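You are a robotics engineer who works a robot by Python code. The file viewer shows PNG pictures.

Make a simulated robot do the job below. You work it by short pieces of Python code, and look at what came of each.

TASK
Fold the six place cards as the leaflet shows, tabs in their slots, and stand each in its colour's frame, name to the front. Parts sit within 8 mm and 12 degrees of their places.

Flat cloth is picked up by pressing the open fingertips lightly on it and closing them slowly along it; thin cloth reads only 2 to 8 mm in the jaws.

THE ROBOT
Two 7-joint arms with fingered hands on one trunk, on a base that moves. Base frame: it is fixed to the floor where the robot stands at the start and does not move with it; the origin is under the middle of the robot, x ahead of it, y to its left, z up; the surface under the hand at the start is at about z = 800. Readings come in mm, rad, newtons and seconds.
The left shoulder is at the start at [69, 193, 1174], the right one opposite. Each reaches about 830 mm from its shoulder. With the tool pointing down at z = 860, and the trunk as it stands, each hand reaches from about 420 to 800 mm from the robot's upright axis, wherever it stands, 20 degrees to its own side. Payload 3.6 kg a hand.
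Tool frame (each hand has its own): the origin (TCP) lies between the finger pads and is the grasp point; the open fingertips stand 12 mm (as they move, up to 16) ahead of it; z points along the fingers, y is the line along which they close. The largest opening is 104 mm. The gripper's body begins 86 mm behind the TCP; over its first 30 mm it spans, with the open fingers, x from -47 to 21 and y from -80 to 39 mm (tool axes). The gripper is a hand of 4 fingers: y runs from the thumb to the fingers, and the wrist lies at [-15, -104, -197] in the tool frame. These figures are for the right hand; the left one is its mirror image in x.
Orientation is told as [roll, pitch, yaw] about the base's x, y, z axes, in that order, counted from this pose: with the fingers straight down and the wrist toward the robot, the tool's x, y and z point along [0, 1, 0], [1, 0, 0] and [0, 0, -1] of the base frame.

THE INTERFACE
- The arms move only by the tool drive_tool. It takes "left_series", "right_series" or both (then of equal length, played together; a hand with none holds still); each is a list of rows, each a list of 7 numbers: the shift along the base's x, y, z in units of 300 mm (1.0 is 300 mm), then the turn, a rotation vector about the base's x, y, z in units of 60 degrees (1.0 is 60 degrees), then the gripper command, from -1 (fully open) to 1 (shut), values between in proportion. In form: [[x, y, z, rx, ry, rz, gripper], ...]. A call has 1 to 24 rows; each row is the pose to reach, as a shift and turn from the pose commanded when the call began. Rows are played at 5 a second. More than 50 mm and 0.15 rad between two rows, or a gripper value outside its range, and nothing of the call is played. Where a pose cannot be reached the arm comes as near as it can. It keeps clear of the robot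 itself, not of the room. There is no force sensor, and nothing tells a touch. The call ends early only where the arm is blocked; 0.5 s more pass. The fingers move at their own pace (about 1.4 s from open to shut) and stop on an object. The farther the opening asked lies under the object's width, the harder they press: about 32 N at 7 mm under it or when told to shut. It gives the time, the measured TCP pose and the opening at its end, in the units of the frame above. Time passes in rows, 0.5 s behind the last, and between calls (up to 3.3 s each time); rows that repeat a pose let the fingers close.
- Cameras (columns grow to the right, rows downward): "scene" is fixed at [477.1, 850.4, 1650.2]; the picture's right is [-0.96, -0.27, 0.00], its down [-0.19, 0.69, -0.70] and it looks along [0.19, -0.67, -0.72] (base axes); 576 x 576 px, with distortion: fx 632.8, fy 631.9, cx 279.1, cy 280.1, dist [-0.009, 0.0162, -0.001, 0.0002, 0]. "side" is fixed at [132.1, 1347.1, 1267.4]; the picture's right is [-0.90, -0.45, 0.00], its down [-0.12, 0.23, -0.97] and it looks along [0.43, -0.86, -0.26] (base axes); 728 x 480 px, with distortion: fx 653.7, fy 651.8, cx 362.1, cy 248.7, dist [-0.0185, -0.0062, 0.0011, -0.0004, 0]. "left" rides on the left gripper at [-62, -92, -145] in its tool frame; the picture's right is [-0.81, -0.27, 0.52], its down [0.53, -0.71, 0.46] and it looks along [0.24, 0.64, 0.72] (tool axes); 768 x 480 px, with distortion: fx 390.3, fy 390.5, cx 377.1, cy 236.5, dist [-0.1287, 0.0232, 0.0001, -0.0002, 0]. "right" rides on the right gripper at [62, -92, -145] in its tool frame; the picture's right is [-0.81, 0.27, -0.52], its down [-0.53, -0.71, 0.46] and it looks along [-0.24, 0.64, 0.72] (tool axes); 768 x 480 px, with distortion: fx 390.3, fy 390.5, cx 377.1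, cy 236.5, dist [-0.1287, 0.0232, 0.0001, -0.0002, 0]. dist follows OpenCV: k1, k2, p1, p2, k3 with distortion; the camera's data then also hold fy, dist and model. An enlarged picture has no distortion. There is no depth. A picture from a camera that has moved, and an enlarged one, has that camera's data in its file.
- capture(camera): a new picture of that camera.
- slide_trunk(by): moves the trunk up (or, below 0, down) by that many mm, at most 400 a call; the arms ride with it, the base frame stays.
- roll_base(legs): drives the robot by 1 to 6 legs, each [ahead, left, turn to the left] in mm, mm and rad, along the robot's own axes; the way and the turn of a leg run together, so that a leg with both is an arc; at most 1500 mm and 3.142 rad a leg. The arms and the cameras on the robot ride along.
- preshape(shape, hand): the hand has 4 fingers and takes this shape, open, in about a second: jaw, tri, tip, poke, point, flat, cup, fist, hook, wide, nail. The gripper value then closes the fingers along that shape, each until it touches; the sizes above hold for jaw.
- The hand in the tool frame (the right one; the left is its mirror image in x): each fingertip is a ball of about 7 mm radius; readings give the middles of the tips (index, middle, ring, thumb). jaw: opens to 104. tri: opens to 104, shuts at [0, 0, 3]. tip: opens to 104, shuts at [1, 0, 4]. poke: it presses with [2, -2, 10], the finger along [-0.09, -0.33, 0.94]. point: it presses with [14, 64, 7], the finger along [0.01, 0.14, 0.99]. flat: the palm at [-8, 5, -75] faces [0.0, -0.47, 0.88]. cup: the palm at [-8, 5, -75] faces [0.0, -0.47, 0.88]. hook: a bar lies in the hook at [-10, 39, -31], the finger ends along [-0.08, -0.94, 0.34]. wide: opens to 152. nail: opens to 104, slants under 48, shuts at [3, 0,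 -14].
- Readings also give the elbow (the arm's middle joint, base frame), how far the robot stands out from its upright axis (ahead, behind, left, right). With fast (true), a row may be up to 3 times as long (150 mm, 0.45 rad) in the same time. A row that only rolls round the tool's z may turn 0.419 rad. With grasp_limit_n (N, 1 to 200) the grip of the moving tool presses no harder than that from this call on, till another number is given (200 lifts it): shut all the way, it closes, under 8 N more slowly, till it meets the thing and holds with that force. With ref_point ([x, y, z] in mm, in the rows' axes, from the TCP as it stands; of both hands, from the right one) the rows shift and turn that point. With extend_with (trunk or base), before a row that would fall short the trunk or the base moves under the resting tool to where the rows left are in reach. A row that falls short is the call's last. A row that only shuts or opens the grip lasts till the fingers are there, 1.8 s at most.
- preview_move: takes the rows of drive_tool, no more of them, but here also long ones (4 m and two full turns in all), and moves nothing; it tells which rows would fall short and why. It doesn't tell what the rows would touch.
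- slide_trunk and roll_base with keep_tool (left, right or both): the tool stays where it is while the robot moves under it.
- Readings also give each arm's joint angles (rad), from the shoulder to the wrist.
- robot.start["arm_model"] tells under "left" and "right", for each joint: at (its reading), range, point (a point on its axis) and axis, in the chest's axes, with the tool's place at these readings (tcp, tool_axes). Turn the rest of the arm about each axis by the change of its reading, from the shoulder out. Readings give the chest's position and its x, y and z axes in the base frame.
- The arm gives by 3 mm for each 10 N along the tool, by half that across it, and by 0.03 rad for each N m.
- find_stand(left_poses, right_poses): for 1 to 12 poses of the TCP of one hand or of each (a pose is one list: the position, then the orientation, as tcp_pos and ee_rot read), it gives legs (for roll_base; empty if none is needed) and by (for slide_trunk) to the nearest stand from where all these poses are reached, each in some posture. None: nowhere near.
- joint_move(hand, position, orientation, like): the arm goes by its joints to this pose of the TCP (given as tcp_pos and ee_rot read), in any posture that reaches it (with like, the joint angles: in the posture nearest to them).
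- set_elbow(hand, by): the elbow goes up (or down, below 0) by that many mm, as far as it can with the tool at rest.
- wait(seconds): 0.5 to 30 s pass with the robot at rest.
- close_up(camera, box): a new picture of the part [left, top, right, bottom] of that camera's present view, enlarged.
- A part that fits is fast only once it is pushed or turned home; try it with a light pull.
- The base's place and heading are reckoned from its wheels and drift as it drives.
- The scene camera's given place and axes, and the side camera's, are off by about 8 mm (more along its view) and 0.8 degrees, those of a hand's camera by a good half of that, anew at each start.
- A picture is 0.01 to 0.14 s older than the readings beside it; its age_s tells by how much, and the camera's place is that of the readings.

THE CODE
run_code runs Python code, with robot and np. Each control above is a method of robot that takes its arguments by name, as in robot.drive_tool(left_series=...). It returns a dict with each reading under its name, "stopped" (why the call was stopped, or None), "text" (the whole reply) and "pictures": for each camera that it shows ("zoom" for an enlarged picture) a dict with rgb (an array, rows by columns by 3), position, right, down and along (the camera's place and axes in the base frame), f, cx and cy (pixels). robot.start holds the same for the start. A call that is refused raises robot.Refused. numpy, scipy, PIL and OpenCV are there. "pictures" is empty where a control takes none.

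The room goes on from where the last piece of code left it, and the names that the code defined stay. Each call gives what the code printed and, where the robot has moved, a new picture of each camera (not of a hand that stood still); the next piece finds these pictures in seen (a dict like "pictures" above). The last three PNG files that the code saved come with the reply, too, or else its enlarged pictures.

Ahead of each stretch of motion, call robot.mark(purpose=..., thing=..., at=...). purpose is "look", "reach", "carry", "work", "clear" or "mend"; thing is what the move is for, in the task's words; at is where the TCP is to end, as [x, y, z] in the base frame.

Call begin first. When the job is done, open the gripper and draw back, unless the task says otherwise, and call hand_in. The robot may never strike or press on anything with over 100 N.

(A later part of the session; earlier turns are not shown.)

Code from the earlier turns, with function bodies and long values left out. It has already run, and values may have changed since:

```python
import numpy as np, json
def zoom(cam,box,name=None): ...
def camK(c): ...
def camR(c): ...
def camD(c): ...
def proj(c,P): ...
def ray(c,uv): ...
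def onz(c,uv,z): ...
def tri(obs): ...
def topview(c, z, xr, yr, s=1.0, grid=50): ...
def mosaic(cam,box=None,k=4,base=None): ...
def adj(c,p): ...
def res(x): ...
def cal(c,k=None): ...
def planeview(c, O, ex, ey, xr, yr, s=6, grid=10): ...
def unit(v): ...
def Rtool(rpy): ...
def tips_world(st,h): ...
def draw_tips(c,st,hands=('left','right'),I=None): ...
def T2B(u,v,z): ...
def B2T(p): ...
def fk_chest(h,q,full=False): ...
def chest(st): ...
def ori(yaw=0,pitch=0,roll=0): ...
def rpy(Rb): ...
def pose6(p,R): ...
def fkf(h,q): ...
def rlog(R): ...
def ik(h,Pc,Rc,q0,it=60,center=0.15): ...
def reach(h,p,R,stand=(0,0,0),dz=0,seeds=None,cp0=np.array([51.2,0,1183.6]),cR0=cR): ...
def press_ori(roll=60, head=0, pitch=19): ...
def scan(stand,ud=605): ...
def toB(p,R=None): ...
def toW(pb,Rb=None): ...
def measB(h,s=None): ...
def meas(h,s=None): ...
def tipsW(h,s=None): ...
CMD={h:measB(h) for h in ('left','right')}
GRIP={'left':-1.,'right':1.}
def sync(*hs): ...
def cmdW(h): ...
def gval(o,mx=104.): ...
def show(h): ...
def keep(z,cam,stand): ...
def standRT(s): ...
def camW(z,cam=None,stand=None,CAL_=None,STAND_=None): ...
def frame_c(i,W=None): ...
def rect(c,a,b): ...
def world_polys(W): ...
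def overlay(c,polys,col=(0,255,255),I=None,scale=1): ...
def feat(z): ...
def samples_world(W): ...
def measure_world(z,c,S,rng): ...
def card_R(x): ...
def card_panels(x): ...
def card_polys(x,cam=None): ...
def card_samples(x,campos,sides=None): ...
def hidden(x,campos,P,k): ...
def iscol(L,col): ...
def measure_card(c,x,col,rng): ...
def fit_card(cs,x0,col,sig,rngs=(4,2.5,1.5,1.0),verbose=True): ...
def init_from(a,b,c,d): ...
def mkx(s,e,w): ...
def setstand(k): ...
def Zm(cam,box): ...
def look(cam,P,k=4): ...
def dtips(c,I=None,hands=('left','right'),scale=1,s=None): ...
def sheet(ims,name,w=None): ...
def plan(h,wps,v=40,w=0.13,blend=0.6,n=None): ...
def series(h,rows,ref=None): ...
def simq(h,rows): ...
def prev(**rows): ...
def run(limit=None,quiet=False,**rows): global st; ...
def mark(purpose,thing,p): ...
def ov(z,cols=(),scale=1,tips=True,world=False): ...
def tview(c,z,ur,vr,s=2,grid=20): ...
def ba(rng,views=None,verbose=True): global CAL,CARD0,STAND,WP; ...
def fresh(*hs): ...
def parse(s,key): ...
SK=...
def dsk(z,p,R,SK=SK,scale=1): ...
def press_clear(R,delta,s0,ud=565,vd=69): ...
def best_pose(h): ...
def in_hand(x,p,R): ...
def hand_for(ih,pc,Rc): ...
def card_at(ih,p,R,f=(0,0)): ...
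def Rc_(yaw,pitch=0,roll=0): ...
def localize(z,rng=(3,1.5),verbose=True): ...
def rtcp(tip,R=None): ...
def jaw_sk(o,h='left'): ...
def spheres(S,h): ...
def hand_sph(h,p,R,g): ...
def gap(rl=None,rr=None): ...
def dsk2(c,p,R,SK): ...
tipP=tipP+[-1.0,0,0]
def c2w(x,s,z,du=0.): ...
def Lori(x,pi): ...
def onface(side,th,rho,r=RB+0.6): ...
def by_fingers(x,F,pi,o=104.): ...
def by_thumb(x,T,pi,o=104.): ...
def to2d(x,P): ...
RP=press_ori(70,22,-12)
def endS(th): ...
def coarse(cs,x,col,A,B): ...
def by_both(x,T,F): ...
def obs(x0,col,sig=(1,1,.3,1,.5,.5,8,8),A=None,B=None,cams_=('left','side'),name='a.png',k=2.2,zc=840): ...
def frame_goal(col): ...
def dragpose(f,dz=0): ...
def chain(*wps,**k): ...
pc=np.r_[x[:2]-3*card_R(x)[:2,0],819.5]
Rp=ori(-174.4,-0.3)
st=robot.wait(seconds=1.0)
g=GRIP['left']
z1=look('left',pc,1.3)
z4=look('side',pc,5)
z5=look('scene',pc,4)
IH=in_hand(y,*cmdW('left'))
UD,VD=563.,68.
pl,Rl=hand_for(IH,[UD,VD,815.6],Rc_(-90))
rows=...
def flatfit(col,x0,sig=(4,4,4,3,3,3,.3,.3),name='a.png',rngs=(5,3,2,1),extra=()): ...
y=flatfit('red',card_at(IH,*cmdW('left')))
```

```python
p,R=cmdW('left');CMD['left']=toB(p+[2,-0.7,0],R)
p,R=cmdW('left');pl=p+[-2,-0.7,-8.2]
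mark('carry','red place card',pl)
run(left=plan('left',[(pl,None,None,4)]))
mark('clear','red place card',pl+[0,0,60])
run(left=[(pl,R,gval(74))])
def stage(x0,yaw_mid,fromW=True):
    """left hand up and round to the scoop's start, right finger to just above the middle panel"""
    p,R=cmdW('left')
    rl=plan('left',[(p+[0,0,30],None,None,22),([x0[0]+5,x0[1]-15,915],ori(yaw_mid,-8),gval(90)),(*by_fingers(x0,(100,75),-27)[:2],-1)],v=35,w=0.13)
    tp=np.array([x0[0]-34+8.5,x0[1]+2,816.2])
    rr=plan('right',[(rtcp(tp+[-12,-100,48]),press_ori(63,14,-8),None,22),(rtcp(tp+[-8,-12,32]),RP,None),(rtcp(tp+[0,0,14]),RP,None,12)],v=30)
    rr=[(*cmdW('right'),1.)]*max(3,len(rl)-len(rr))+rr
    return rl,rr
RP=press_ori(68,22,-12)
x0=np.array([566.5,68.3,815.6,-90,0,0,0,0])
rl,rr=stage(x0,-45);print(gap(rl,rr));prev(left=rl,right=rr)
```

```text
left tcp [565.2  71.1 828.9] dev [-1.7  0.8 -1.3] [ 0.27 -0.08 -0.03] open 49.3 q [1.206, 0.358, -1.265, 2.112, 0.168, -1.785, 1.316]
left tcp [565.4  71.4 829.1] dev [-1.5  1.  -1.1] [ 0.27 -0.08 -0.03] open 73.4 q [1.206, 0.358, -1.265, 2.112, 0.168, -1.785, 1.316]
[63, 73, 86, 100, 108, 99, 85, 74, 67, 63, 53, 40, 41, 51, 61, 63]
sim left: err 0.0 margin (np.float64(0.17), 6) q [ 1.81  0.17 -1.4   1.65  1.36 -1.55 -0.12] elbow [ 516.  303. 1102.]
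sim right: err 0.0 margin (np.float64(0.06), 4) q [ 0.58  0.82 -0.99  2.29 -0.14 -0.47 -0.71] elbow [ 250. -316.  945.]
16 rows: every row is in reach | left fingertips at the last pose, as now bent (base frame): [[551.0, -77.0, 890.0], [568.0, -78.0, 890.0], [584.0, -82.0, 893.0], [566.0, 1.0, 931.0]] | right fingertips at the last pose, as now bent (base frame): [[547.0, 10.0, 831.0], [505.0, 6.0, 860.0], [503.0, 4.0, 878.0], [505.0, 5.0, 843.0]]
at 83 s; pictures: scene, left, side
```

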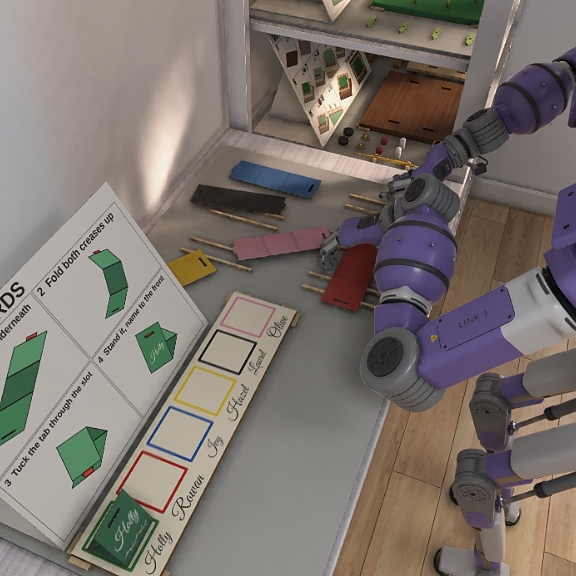

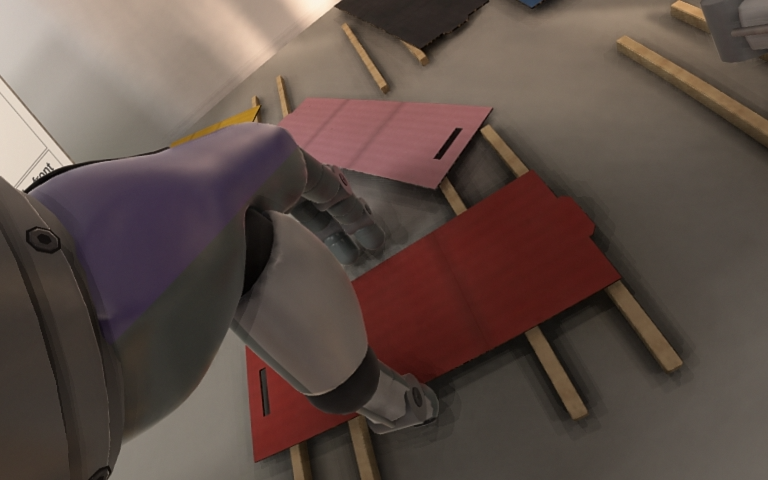

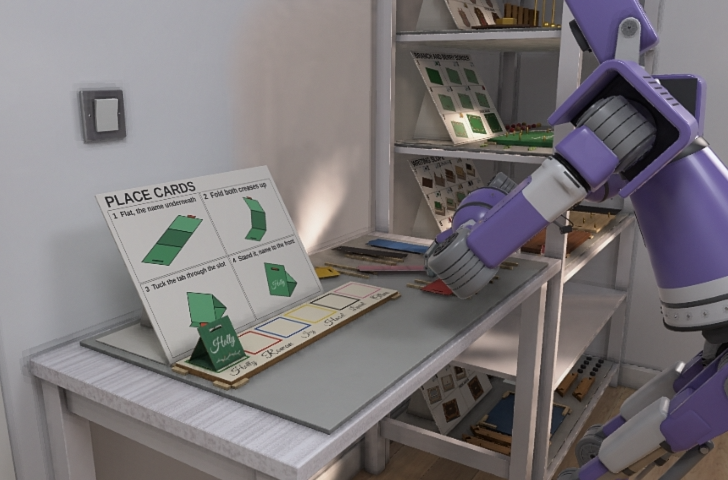

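```python
y=flatfit('red',x0,sig=(4,4,.2,3,.2,.2,.2,.2))
rl,rr=stage(y,-45)
mark('reach','red place card (middle panel)',rr[-1][0])
run(left=rl,right=rr);fresh();show('right');print(tipsW('right')[0],st['right_fingertips'][0])
zs=[look('left',y[:3],1.3),look('side',y[:3],5.5)];cs=[localize(zs[0]),camW(zs[1])]
y=fit_card(cs,y,'red',(4,4,.2,3,.2,.2,.2,.2))
def tip_from_pics(cs,guess):
    pass
sheet([dtips(c,overlay(c,card_polys(y,c),(255,255,0))) for c in cs],'a.png')
```

```text
red [566.37  67.75 815.64 -90.32   0.08   0.15   0.05  -0.  ] n [37, 62] inl 0.99 sd [0.11 0.24 0.17 0.11 0.16 0.19 0.19 0.2 ]
left tcp [562.1  19.6 913.1] dev [-1.   1.1 -0.8] [ 0.04 -0.2  -0.02] open 100.0 q [1.669, 0.134, -1.244, 1.662, 1.225, -1.686, -0.164]
right tcp [539.4  68.  835.3] dev [ 0.2 -1.   1.5] [ 0.31  0.2  -0.07] open 0.1 q [0.583, 0.822, -0.986, 2.285, -0.134, -0.466, -0.709]
right tcp [538.3  69.3 834.3] dev [-0.8  0.3  0.5] [ 0.29  0.14 -0.04] open 0.1 q [0.583, 0.822, -0.986, 2.285, -0.134, -0.466, -0.709]
[541.23  68.8  831.52] [1.6, -0.8, 3.6]
localize left 55 [ 1.3 -0.3 -0. ] [-0.01 -0.04  0.04]
red [566.18  67.83 815.74 -90.32   0.01   0.1    0.07   0.07] n [74, 73] inl 0.95 sd [0.08 0.1  0.1  0.07 0.1  0.1  0.15 0.19]
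at 86 s; pictures: scene, right, left, side, a.png
```

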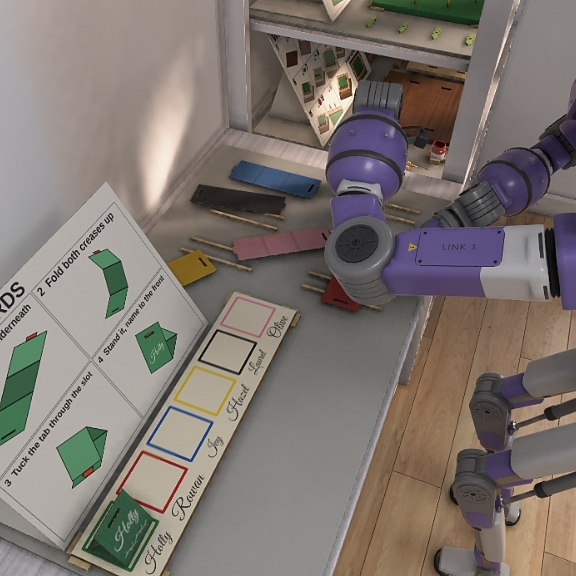

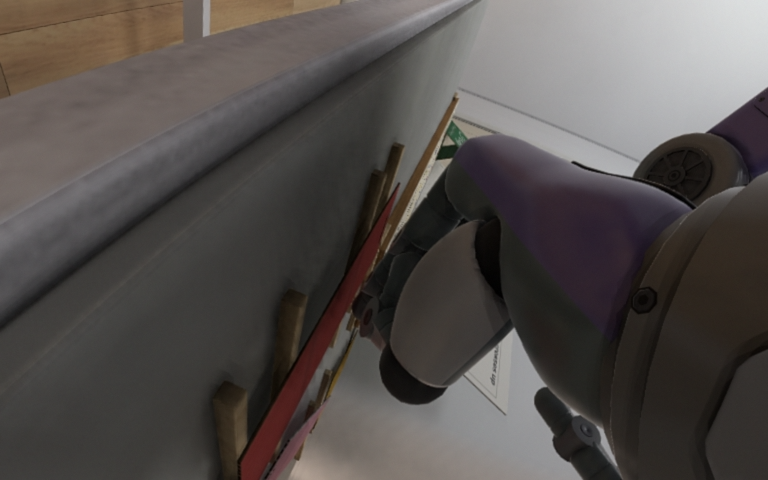

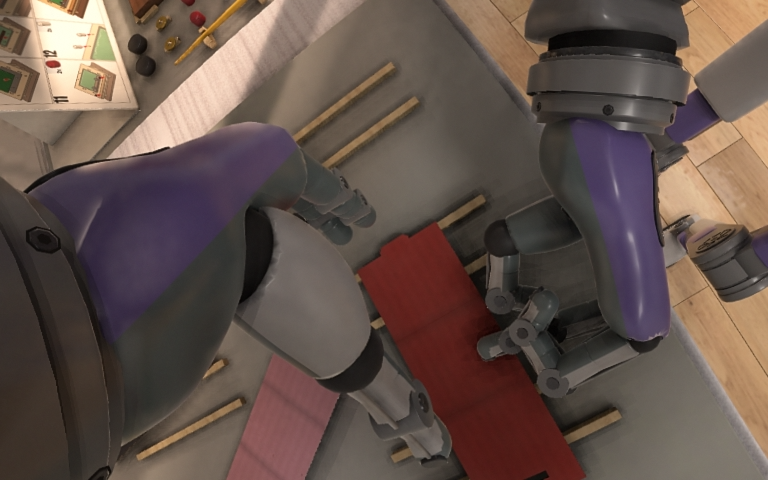

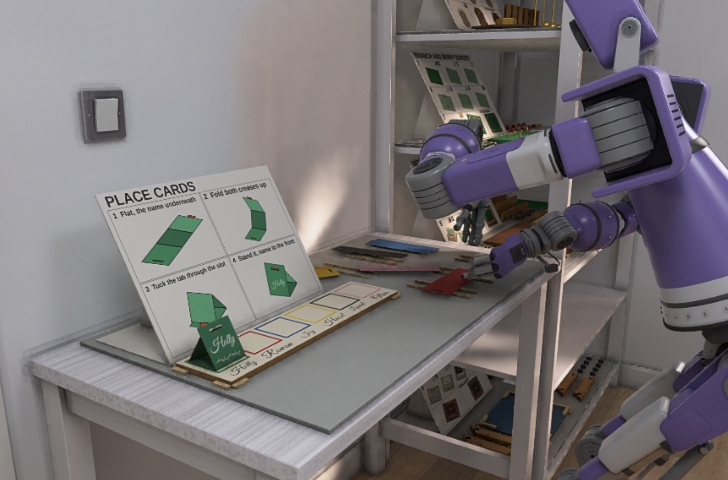

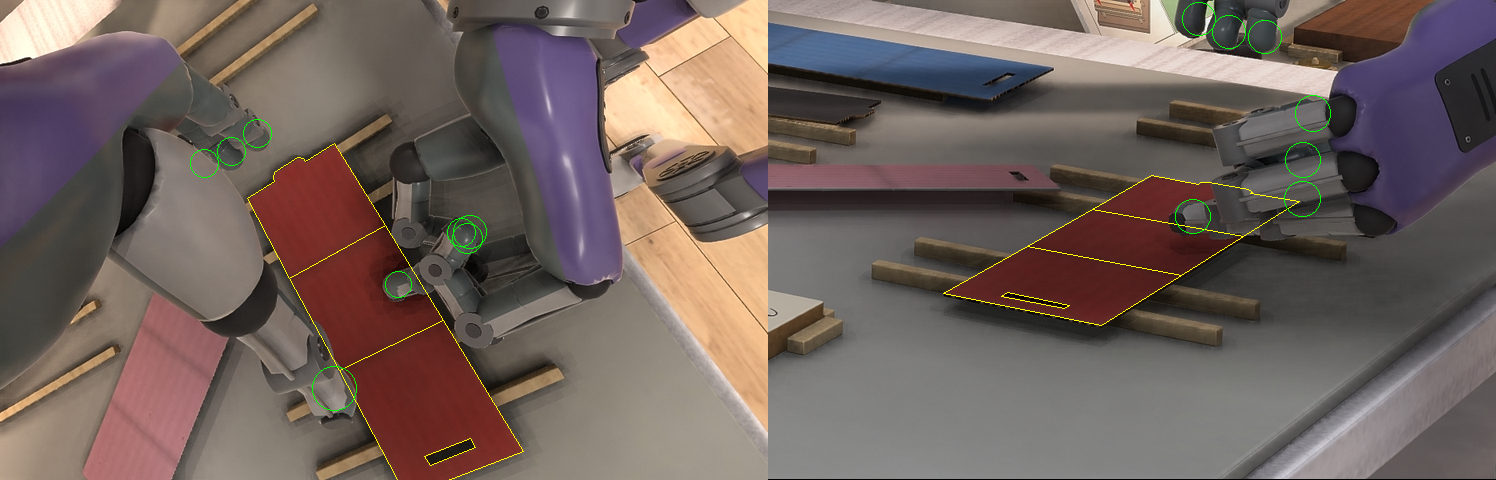

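```python
def press(col,y):
    global tipP
    tipP=np.array([y[0]-34+7,y[1]+1.5,812.7])
    mark('work',col+' place card (fold both creases up)',rtcp(tipP))
    run(right=plan('right',[(rtcp(tipP+[0,0,11.5]),RP,None,5),(rtcp(tipP),RP,None,2.5)]));fresh();print(tipsW('right')[0],st['right_fingertips'][0])
    x,zs,cs=obs(np.r_[y[:2],808.7,y[3],0,0,40,27],col,sig=(2,3,1,2,2,1,10,10),A=range(15,56,4),B=range(19,40,4),k=1.4,zc=825)
    print('knuckles u',[(meas('right')[0]+meas('right')[1]@np.array(SK[k]))[0].round(1) for k in('rpip','rdip','tip')],'card edge',round(x[0]-34,1))
    return x
x=press('red',y)
```

```text
right tcp [538.2  68.  818.5] dev [ 0.7 -0.5  2.2] [ 0.52 -0.28 -0.03] open 0.1 q [0.548, 0.806, -0.974, 2.236, -0.171, -0.414, -0.705]
[540.92  67.94 815.72] [2.3, -0.3, 2.6]
red [566.14  67.98 808.84 -90.03   0.5   -0.01  43.32  25.42] n [70, 55] inl 0.9 sd [0.09 0.16 0.2  0.07 0.49 0.15 0.66 0.95]
knuckles u [np.float64(516.7), np.float64(514.7), np.float64(517.0)] card edge 532.1
at 88 s; pictures: scene, right, side, a.png
```

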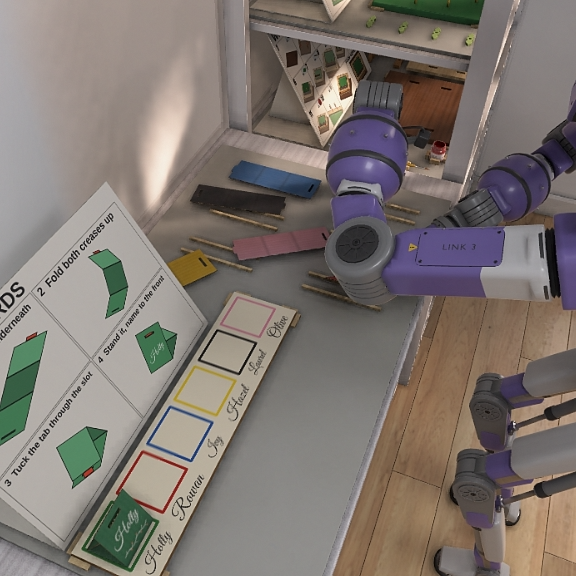

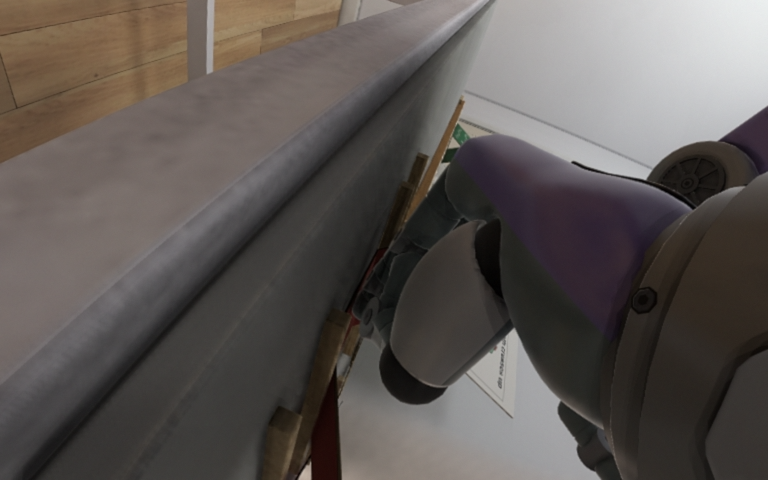

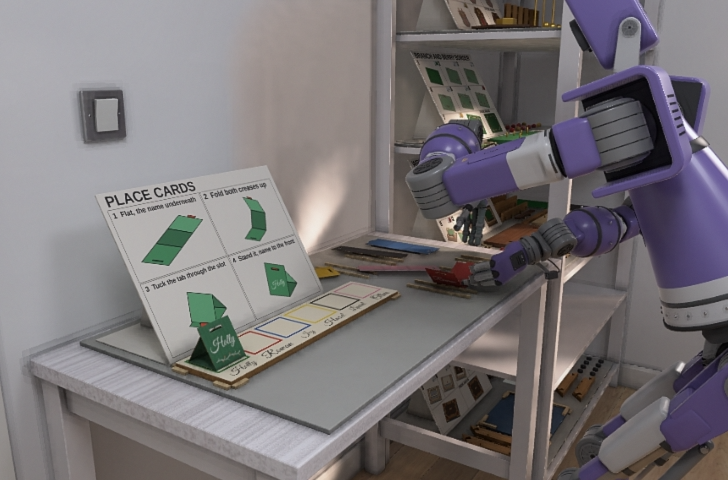

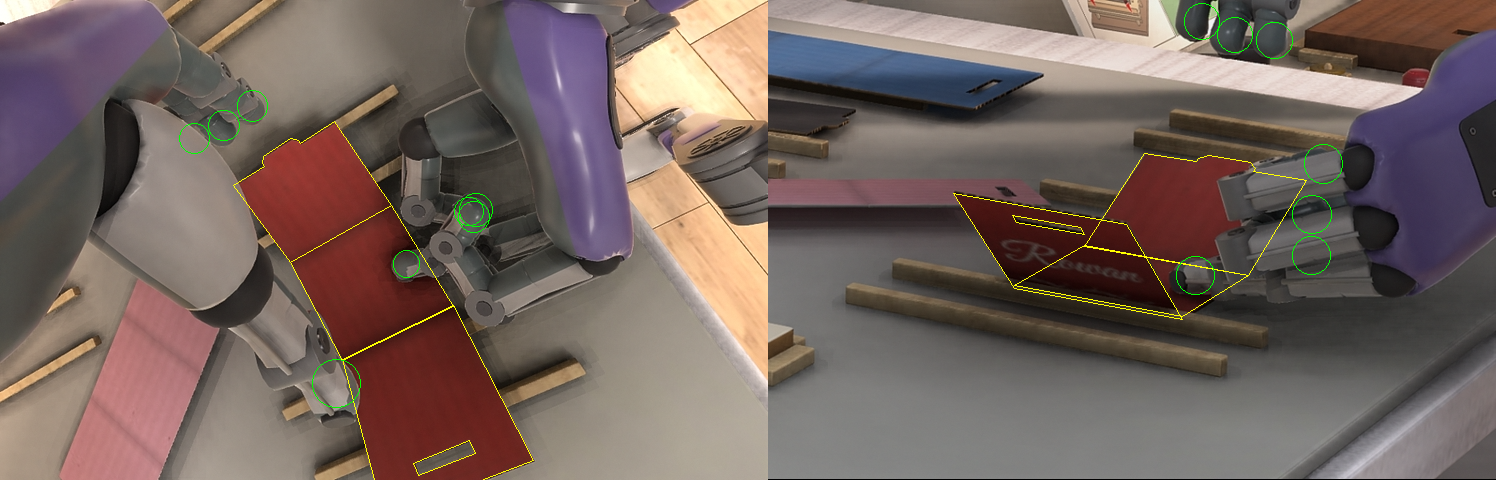

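```python
DU=-1.5
def sq_pose(x,s=-0.3,z=44.2,pi=-3): return c2w(x,s,z,DU),Lori(x,pi)
def fold_rows(x):
    ts,tt=x[6],x[7];tip=np.array([30+63*np.cos(np.radians(tt)),63*np.sin(np.radians(tt))]);e=endS(ts)
    zf=max(tip[1]-8,19)
    w=[by_fingers(x,(tip[0]+14,zf+22),-29)+(22,),by_fingers(x,(tip[0]+12,zf+3),-30)+(12,),by_fingers(x,(tip[0]+3,zf),-30)+(8,)]
    for th,rho,pi in((tt+11,57,-30),(52,56,-29),(68,54,-27),(85,50,-23),(102,46,-17),(113,44,-10)):
        w.append(by_fingers(x,onface(1,th,rho),pi)+(11,))
    w+=[by_thumb(x,e+[-16,6],-4)+(10,),by_thumb(x,e+[-15,-7],1)+(9,),by_thumb(x,e+[-9,-10],4)+(7,),by_thumb(x,endS(ts+9)+[-8,-9],5)+(9,),by_thumb(x,endS(max(60,ts+16))+[-8,-10],3)+(10,)]
    w+=[(*sq_pose(x,-0.3,52),gval(100),10)]
    rows=plan('left',w,v=25,w=0.09)
    rows+=[(*sq_pose(x,-0.3,z),gval(o)) for z,o in((52,85),(51,70),(50,55),(48.5,40),(47,29.5),(45.5,29.5),(44.2,29.5))]
    return rows
def p2d(x,rows):
    for p,R,g in rows:
        S=jaw_sk(52*(1-g));print(to2d(x,[p+R@S['itip'],p+R@S['ttip']]).round().astype(int).ravel(),end='')
    print()
rl=fold_rows(x);p2d(x,rl);print(min(gap(rl)));prev(left=rl)
def settle(target,tmax=5):
    global st
    t0=st['time_s'];last=None
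    while st['time_s']-t0<tmax:
        o=st['left_opening']
        if abs(o-target)<1.2 or (last is not None and abs(o-last)<0.4): break
        last=o;st=robot.wait(seconds=float(np.clip((o-target)/22,0.5,2.5)));print('t',st['time_s'],'open',st['left_opening'],end='; ')
    print(st['left_fingertips'])
```

```text
[100  70  -4 125][101  51  -3 108][100  34  -2  93][98 24 -4 84][ 91  21 -10  81][ 84  25 -18  85][ 76  33 -26  92][ 68  41 -35  98][ 59  46 -45 101][ 50  48 -56  99][ 41  49 -68  94][ 33  48 -79  87][ 26  46 -88  76][ 21  45 -95  65][ 20  45 -98  56][ 21  44 -97  45][ 26  47 -92  41][ 32  53 -85  45][ 40  57 -78  50][ 48  53 -68  52][ 55  47 -60  52][ 56  45 -57  52][ 49  46 -50  52][ 41  45 -42  51][ 34  44 -35  49][ 26  43 -27  47][ 21  42 -22  45][ 21  41 -22  44][ 21  39 -22  43]
29
sim left: err 0.0 margin (np.float64(0.35), 6) q [ 1.53  0.57 -1.31  1.87  1.36 -1.11 -0.39] elbow [ 456.  423. 1041.]
29 rows: every row is in reach | left fingertips at the last pose, as now bent (base frame): [[555.0, -49.0, 846.0], [572.0, -51.0, 845.0], [588.0, -53.0, 848.0], [574.0, 68.0, 854.0]]
at 88 s; pictures: scene, side
```

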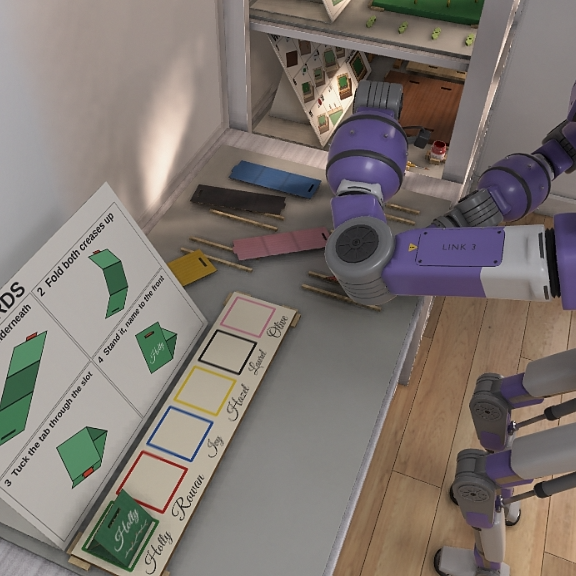

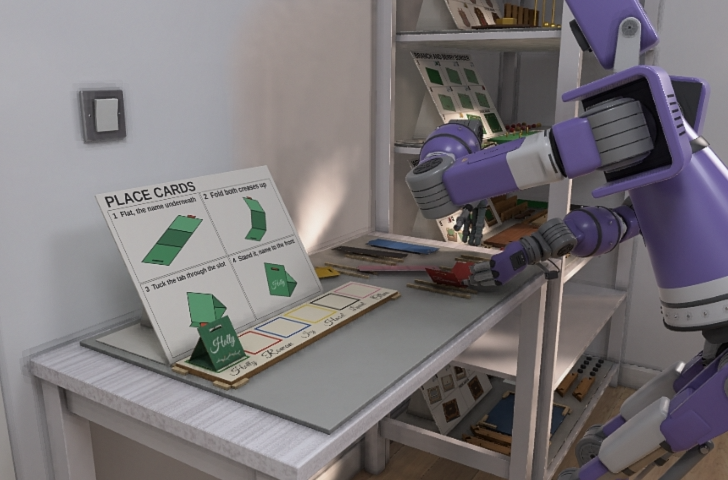

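```python
def fold_rows(x,o=96):
    ts,tt=x[6],x[7];tip=np.array([30+63*np.cos(np.radians(tt)),63*np.sin(np.radians(tt))]);e=endS(ts)
    zf=max(tip[1]-8,19)
    bf=lambda F,pi:by_fingers(x,F,pi,o); bt=lambda T,pi:by_thumb(x,T,pi,o)
    w=[bf((tip[0]+14,zf+22),-29)+(22,),bf((tip[0]+12,zf+3),-30)+(12,),bf((tip[0]+3,zf),-30)+(8,)]
    for th,rho,pi in((tt+11,57,-30),(52,56,-29),(68,54,-27),(85,50,-24),(102,47,-19),(116,44,-13)):
        w.append(bf(onface(1,th,rho),pi)+(11,))
    w+=[bt(e+[-14,6],-8)+(10,),bt(e+[-13.5,-7],-1)+(9,),bt(e+[-9,-10],2)+(7,),bt(endS(ts+9)+[-8,-9],4)+(9,),bt(endS(max(60,ts+16))+[-8,-10],3)+(10,)]
    w+=[(*sq_pose(x,-0.3,52),gval(o),10)]
    rows=plan('left',w,v=25,w=0.09)
    rows+=[(*sq_pose(x,-0.3,z),gval(oo)) for z,oo in((52,82),(51,68),(50,54),(48.5,40),(47,29.5),(45.5,29.5),(44.2,29.5))]
    return rows
rl=fold_rows(x);p2d(x,rl)
mark('work','red place card (fold both panels up and over)',rl[-1][0])
run(left=rl,limit=8);settle(29.5);fresh();print(to2d(x,tipsW('left')))
x1,zs,cs=obs(x,'red',A=range(95,120,3),B=range(100,130,3),k=2.6)
```

```text
[100  70  -3 125][101  53   2 107][100  36   5  91][98 25  3 80][92 21 -2 77][ 85  24 -10  80][ 77  32 -18  87][ 70  40 -26  93][ 61  45 -36  97][ 51  48 -47  97][ 42  49 -59  94][ 33  48 -70  88][ 25  46 -80  79][ 18  43 -89  69][ 14  40 -95  57][ 13  39 -96  48][ 16  41 -94  42][ 21  46 -89  42][ 27  53 -82  47][ 36  56 -74  51][ 45  51 -65  52][ 52  47 -57  52][ 54  45 -55  52][ 47  46 -48  52][ 40  45 -41  50][ 33  44 -34  49][ 26  43 -27  47][ 21  42 -22  45][ 21  41 -22  44][ 21  39 -22  43]
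left tcp [561.5  67.7 853.3] dev [-3.1 -0.6  0.5] [-0.14 -0.17 -0.1 ] open 65.6 q [1.365, 0.517, -1.105, 1.871, 1.265, -1.255, -0.436]
t 97.2 open 12.6; t 97.8 open 6.3; t 98.3 open 6.2; [[-5.4, 0.9, 3.3], [11.5, 2.3, 5.2], [27.3, -0.4, 0.1], [0.1, -23.5, 3.2]]
[[  1.49  41.71]
 [  2.86  39.79]
 [  0.48  45.05]
 [-22.86  43.01]]
red [566.12  65.21 809.98 -90.24   0.41   2.67  93.98 121.  ] n [25, 15] inl 0.7 sd [0.2  0.37 0.34 0.24 0.52 0.26 0.79 8.  ]
at 98 s; pictures: scene, left, side, a.png
```

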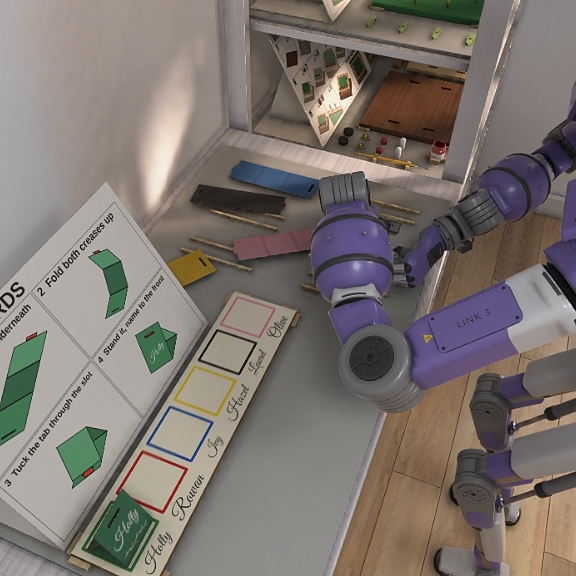

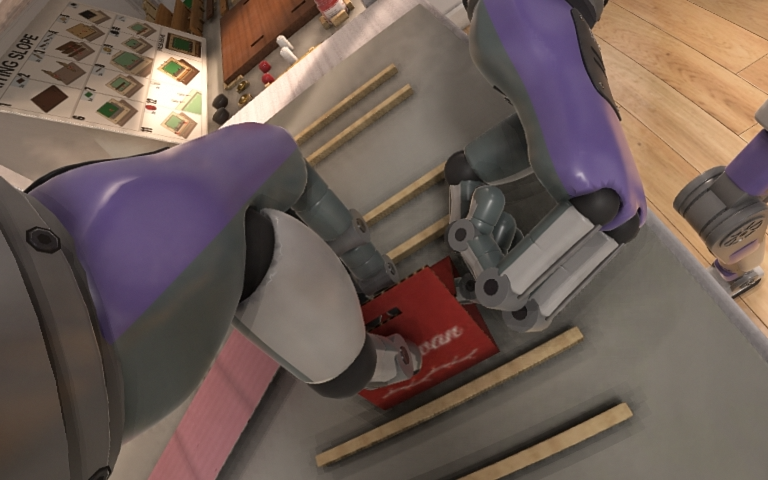

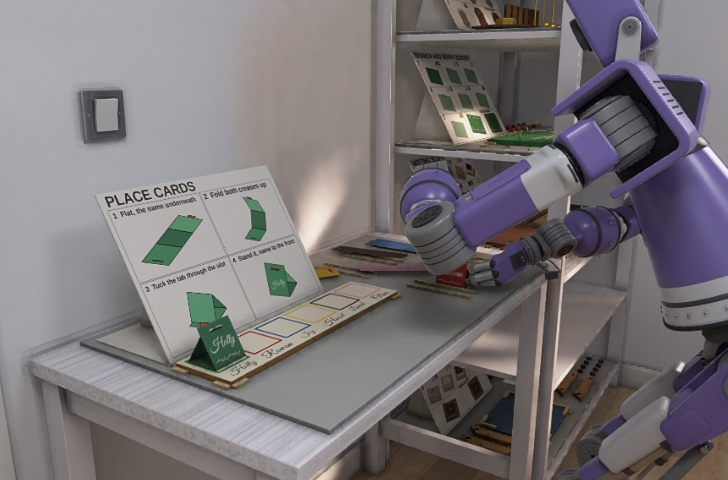

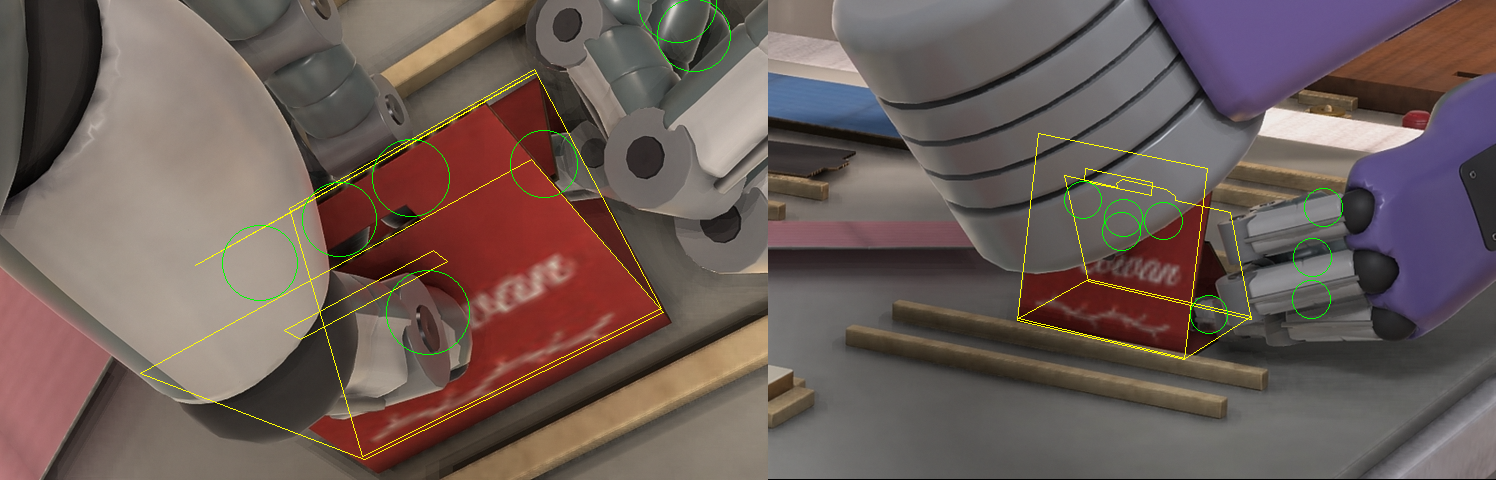

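```python
f=coarse(cs,x,'red',range(100,120,2),range(124,150,2));x1=fit_card(cs,np.r_[x[:6],f],'red',(1,1,.3,1,.5,.5,8,8),rngs=(3,2,1))
mark('work','red place card (tuck the tab through the slot)',sq_pose(x,0.7)[0])
run(left=[(*sq_pose(x,0.7),gval(17))]);print(st['left_fingertips']);settle(17);fresh();print(to2d(x,tipsW('left')))
x1,zs,cs=obs(x,'red',A=range(108,124,2),B=range(114,140,2),k=2.6)
za=look('left',c2w(x,0,52,-12),6);sheet([za],'b.png')
```

```text
red [565.84  67.73 808.85 -89.93   0.23   0.08 106.31 135.26] n [38, 19] inl 0.95 sd [0.1  0.3  0.21 0.19 0.65 0.22 1.05 0.64]
left tcp [561.8  67.7 852.5] dev [-2.8  0.4 -0.3] [-0.02 -0.17 -0.1 ] open 14.3 q [1.365, 0.515, -1.107, 1.869, 1.264, -1.255, -0.436]
[[-5.8, 15.3, 4.5], [10.3, 13.7, 4.4], [26.7, 13.1, -0.8], [0.2, -19.0, 4.4]]
t 99.6 open 15.9; [[-6.8, 16.4, 4.2], [11.1, 14.6, 3.5], [27.5, 15.9, -0.7], [-0.7, -15.7, 2.8]]
[[ 16.78  38.5 ]
 [ 15.08  39.34]
 [ 16.64  43.51]
 [-15.2   41.46]]
red [565.9   67.98 808.74 -90.    -0.68  -0.12 119.07 127.61] n [37, 20] inl 0.98 sd [0.11 0.43 0.26 0.2  0.72 0.2  1.37 0.77]
at 100 s; pictures: scene, left, side, a.png, b.png
```

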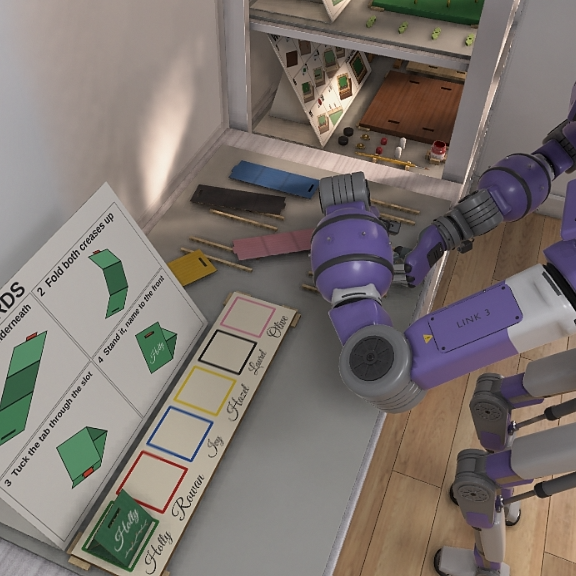

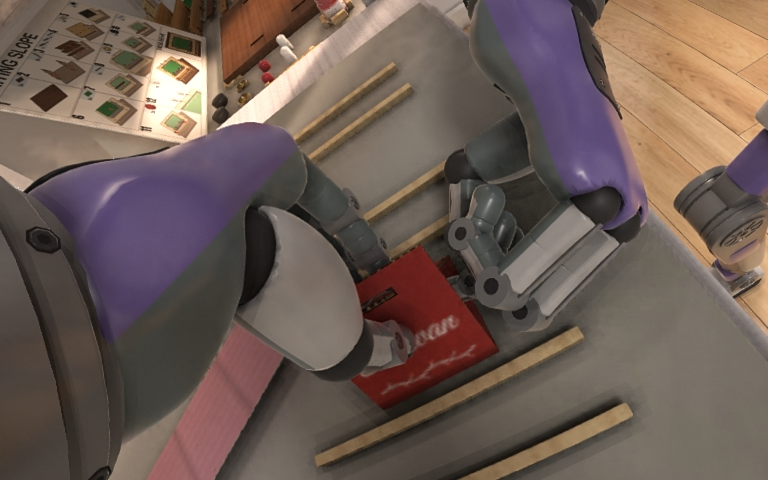

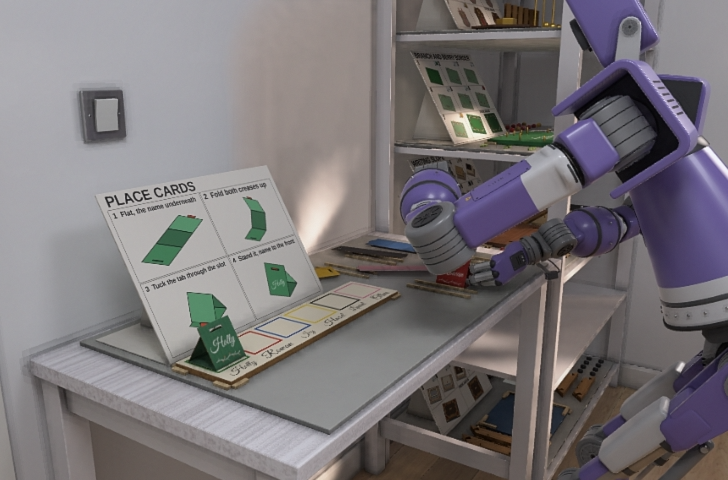

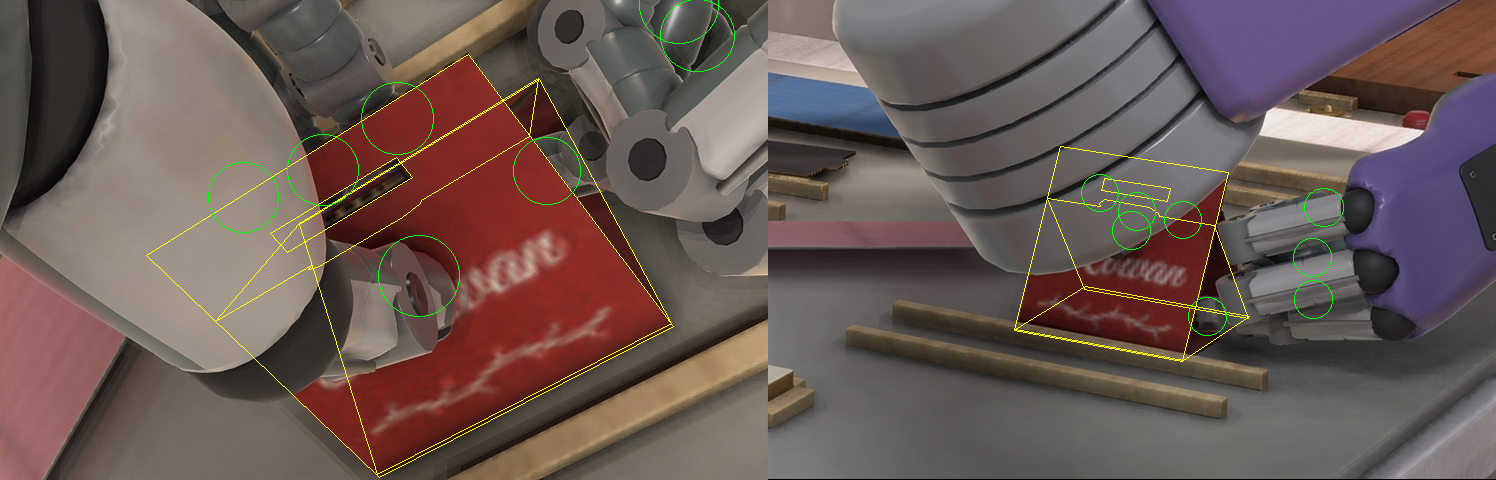

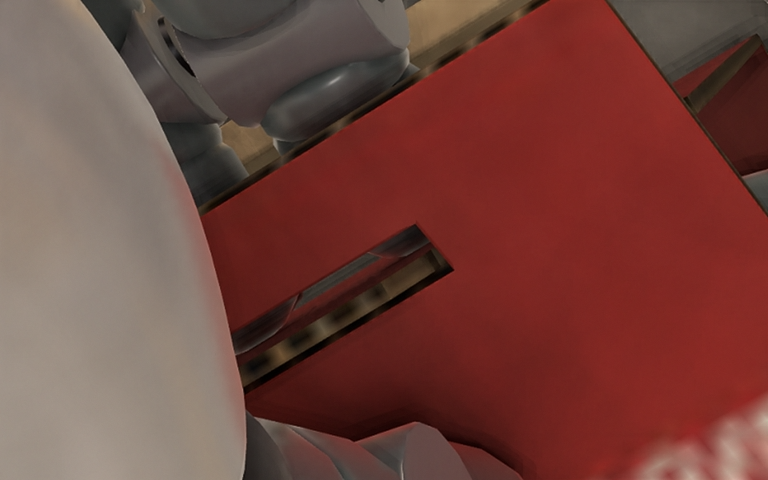

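```python
run(left=[(*sq_pose(x,1.7),gval(12)),(*sq_pose(x,3.0),gval(12)),(*sq_pose(x,3.2),gval(12))]);st=robot.wait(seconds=0.6);print(st['left_opening'],st['left_fingertips'])
za=look('left',c2w(x,0,52,-12),6)
x1,zs,cs=obs(x1,'red',k=2.6)
mark('work','red place card (check that the tab holds)',sq_pose(x,2)[0])
run(left=[(*sq_pose(x,2.0),gval(26))]);print(st['left_fingertips'])
x1,zs,cs=obs(x1,'red',A=range(108,124,2),B=range(110,130,2),k=2.6)
zb=look('left',c2w(x,0,52,-12),6);sheet([za,zb],'b.png')
```

```text
left tcp [563.1  66.1 852.7] dev [-1.5  1.3 -0.1] [ 0.04 -0.11 -0.04] open 15.2 q [1.368, 0.508, -1.108, 1.864, 1.262, -1.258, -0.435]
15.1 [[-6.3, 12.7, 3.8], [10.4, 14.3, 3.0], [26.7, 11.4, 0.7], [-0.7, -15.7, 2.8]]
red [566.04  67.82 808.8  -90.24  -0.9   -0.04 119.61 128.52] n [38, 22] inl 0.88 sd [0.11 0.42 0.23 0.2  0.49 0.21 1.07 0.64]
left tcp [562.7  65.9 852.6] dev [-1.9 -0.  -0.2] [-0.19 -0.17  0.01] open 18.6 q [1.367, 0.51, -1.107, 1.868, 1.262, -1.255, -0.435]
[[-6.5, 14.6, 3.8], [11.0, 16.1, 2.6], [28.0, 12.4, -0.6], [1.0, -17.5, 3.0]]
red [565.97  68.1  808.78 -90.2   -1.17  -0.07 120.08 127.9 ] n [37, 21] inl 0.97 sd [0.11 0.45 0.22 0.2  0.54 0.21 1.17 0.69]
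at 102 s; pictures: scene, left, side, a.png, b.png
```

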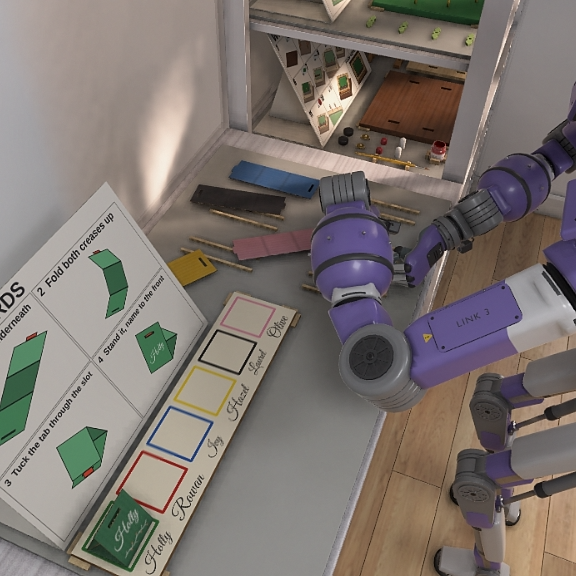

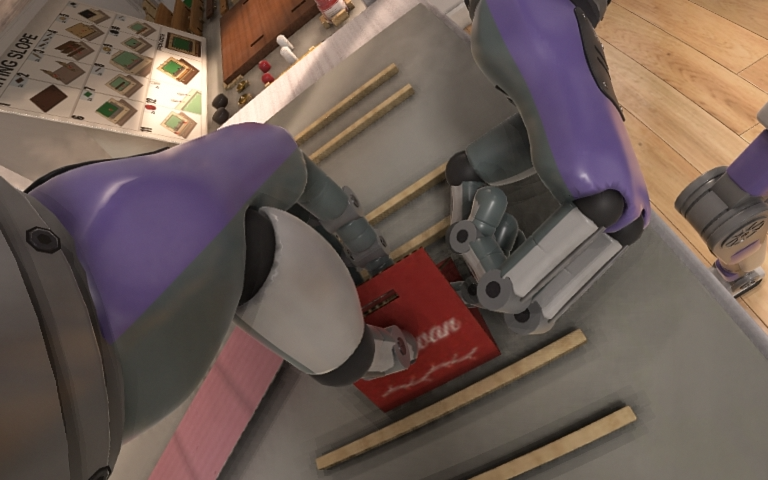

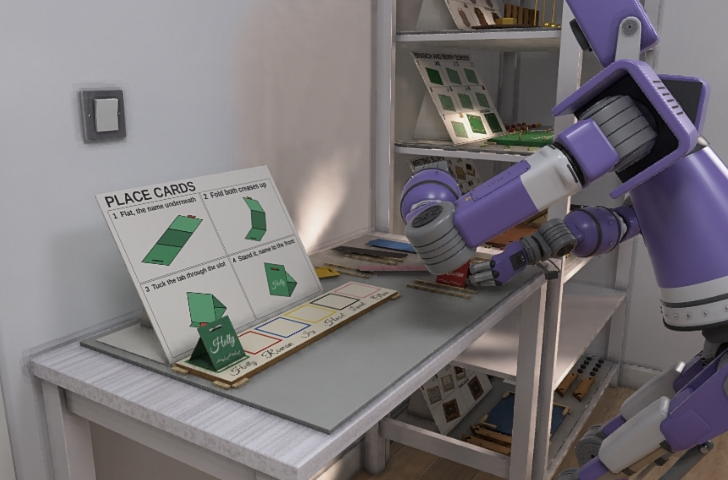

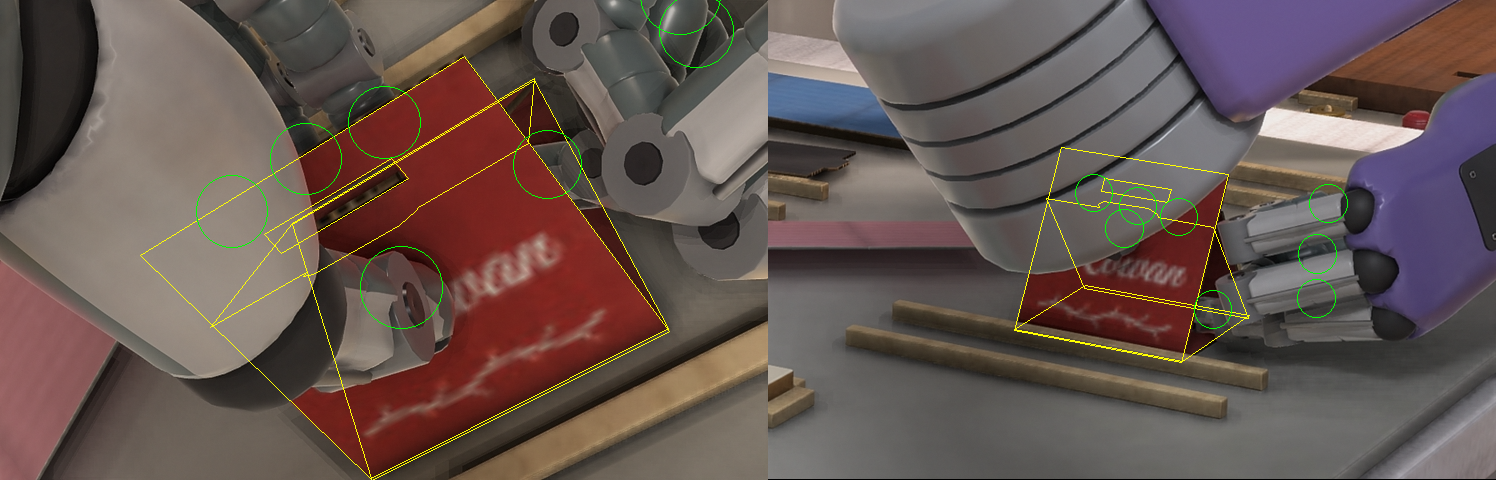

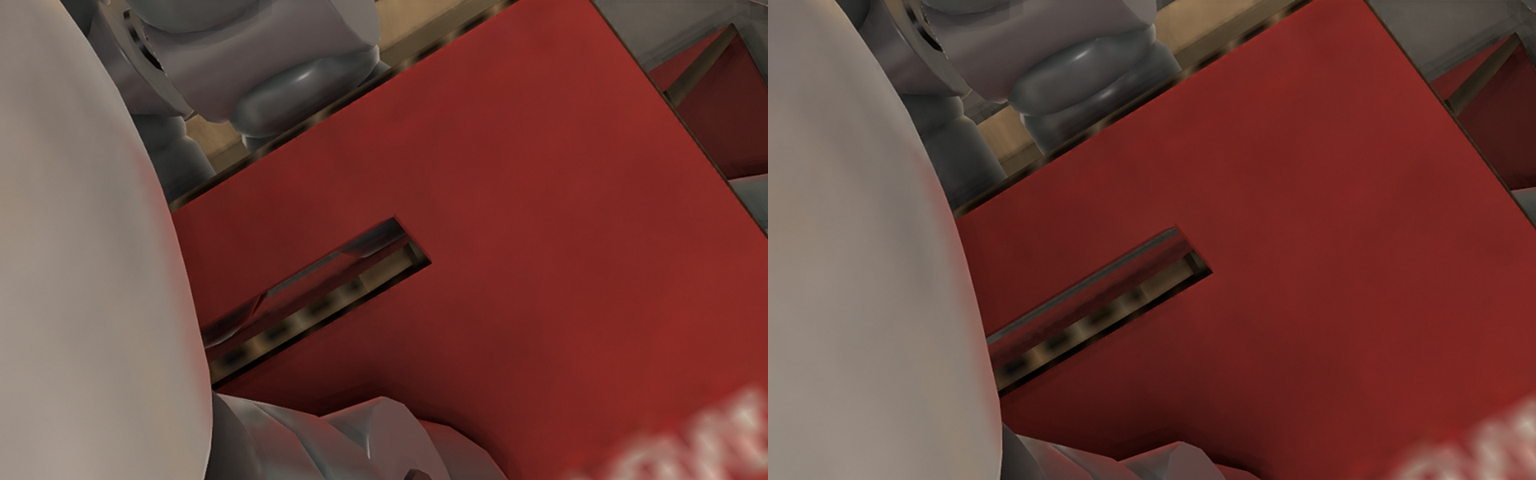

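```python
x1,zs,cs=obs(x1,'red',A=range(108,124,2),B=range(110,130,2),k=2.6,cams_=('left','side','right'))
zb=look('left',c2w(x,0,52,-12),6);zc_=look('side',c2w(x,0,30,-30),6);sheet([zb,zc_],'b.png')
sheet([overlay(cs[2],card_polys(x1,cs[2]),(255,255,0))],'a.png')
```

```text
red [566.06  67.92 808.79 -90.16  -1.35  -0.04 120.05 121.  ] n [33, 20, 7] inl 0.92 sd [0.11 0.23 0.22 0.21 0.45 0.16 0.81 0.48]
at 102 s; pictures: b.png, a.png
```

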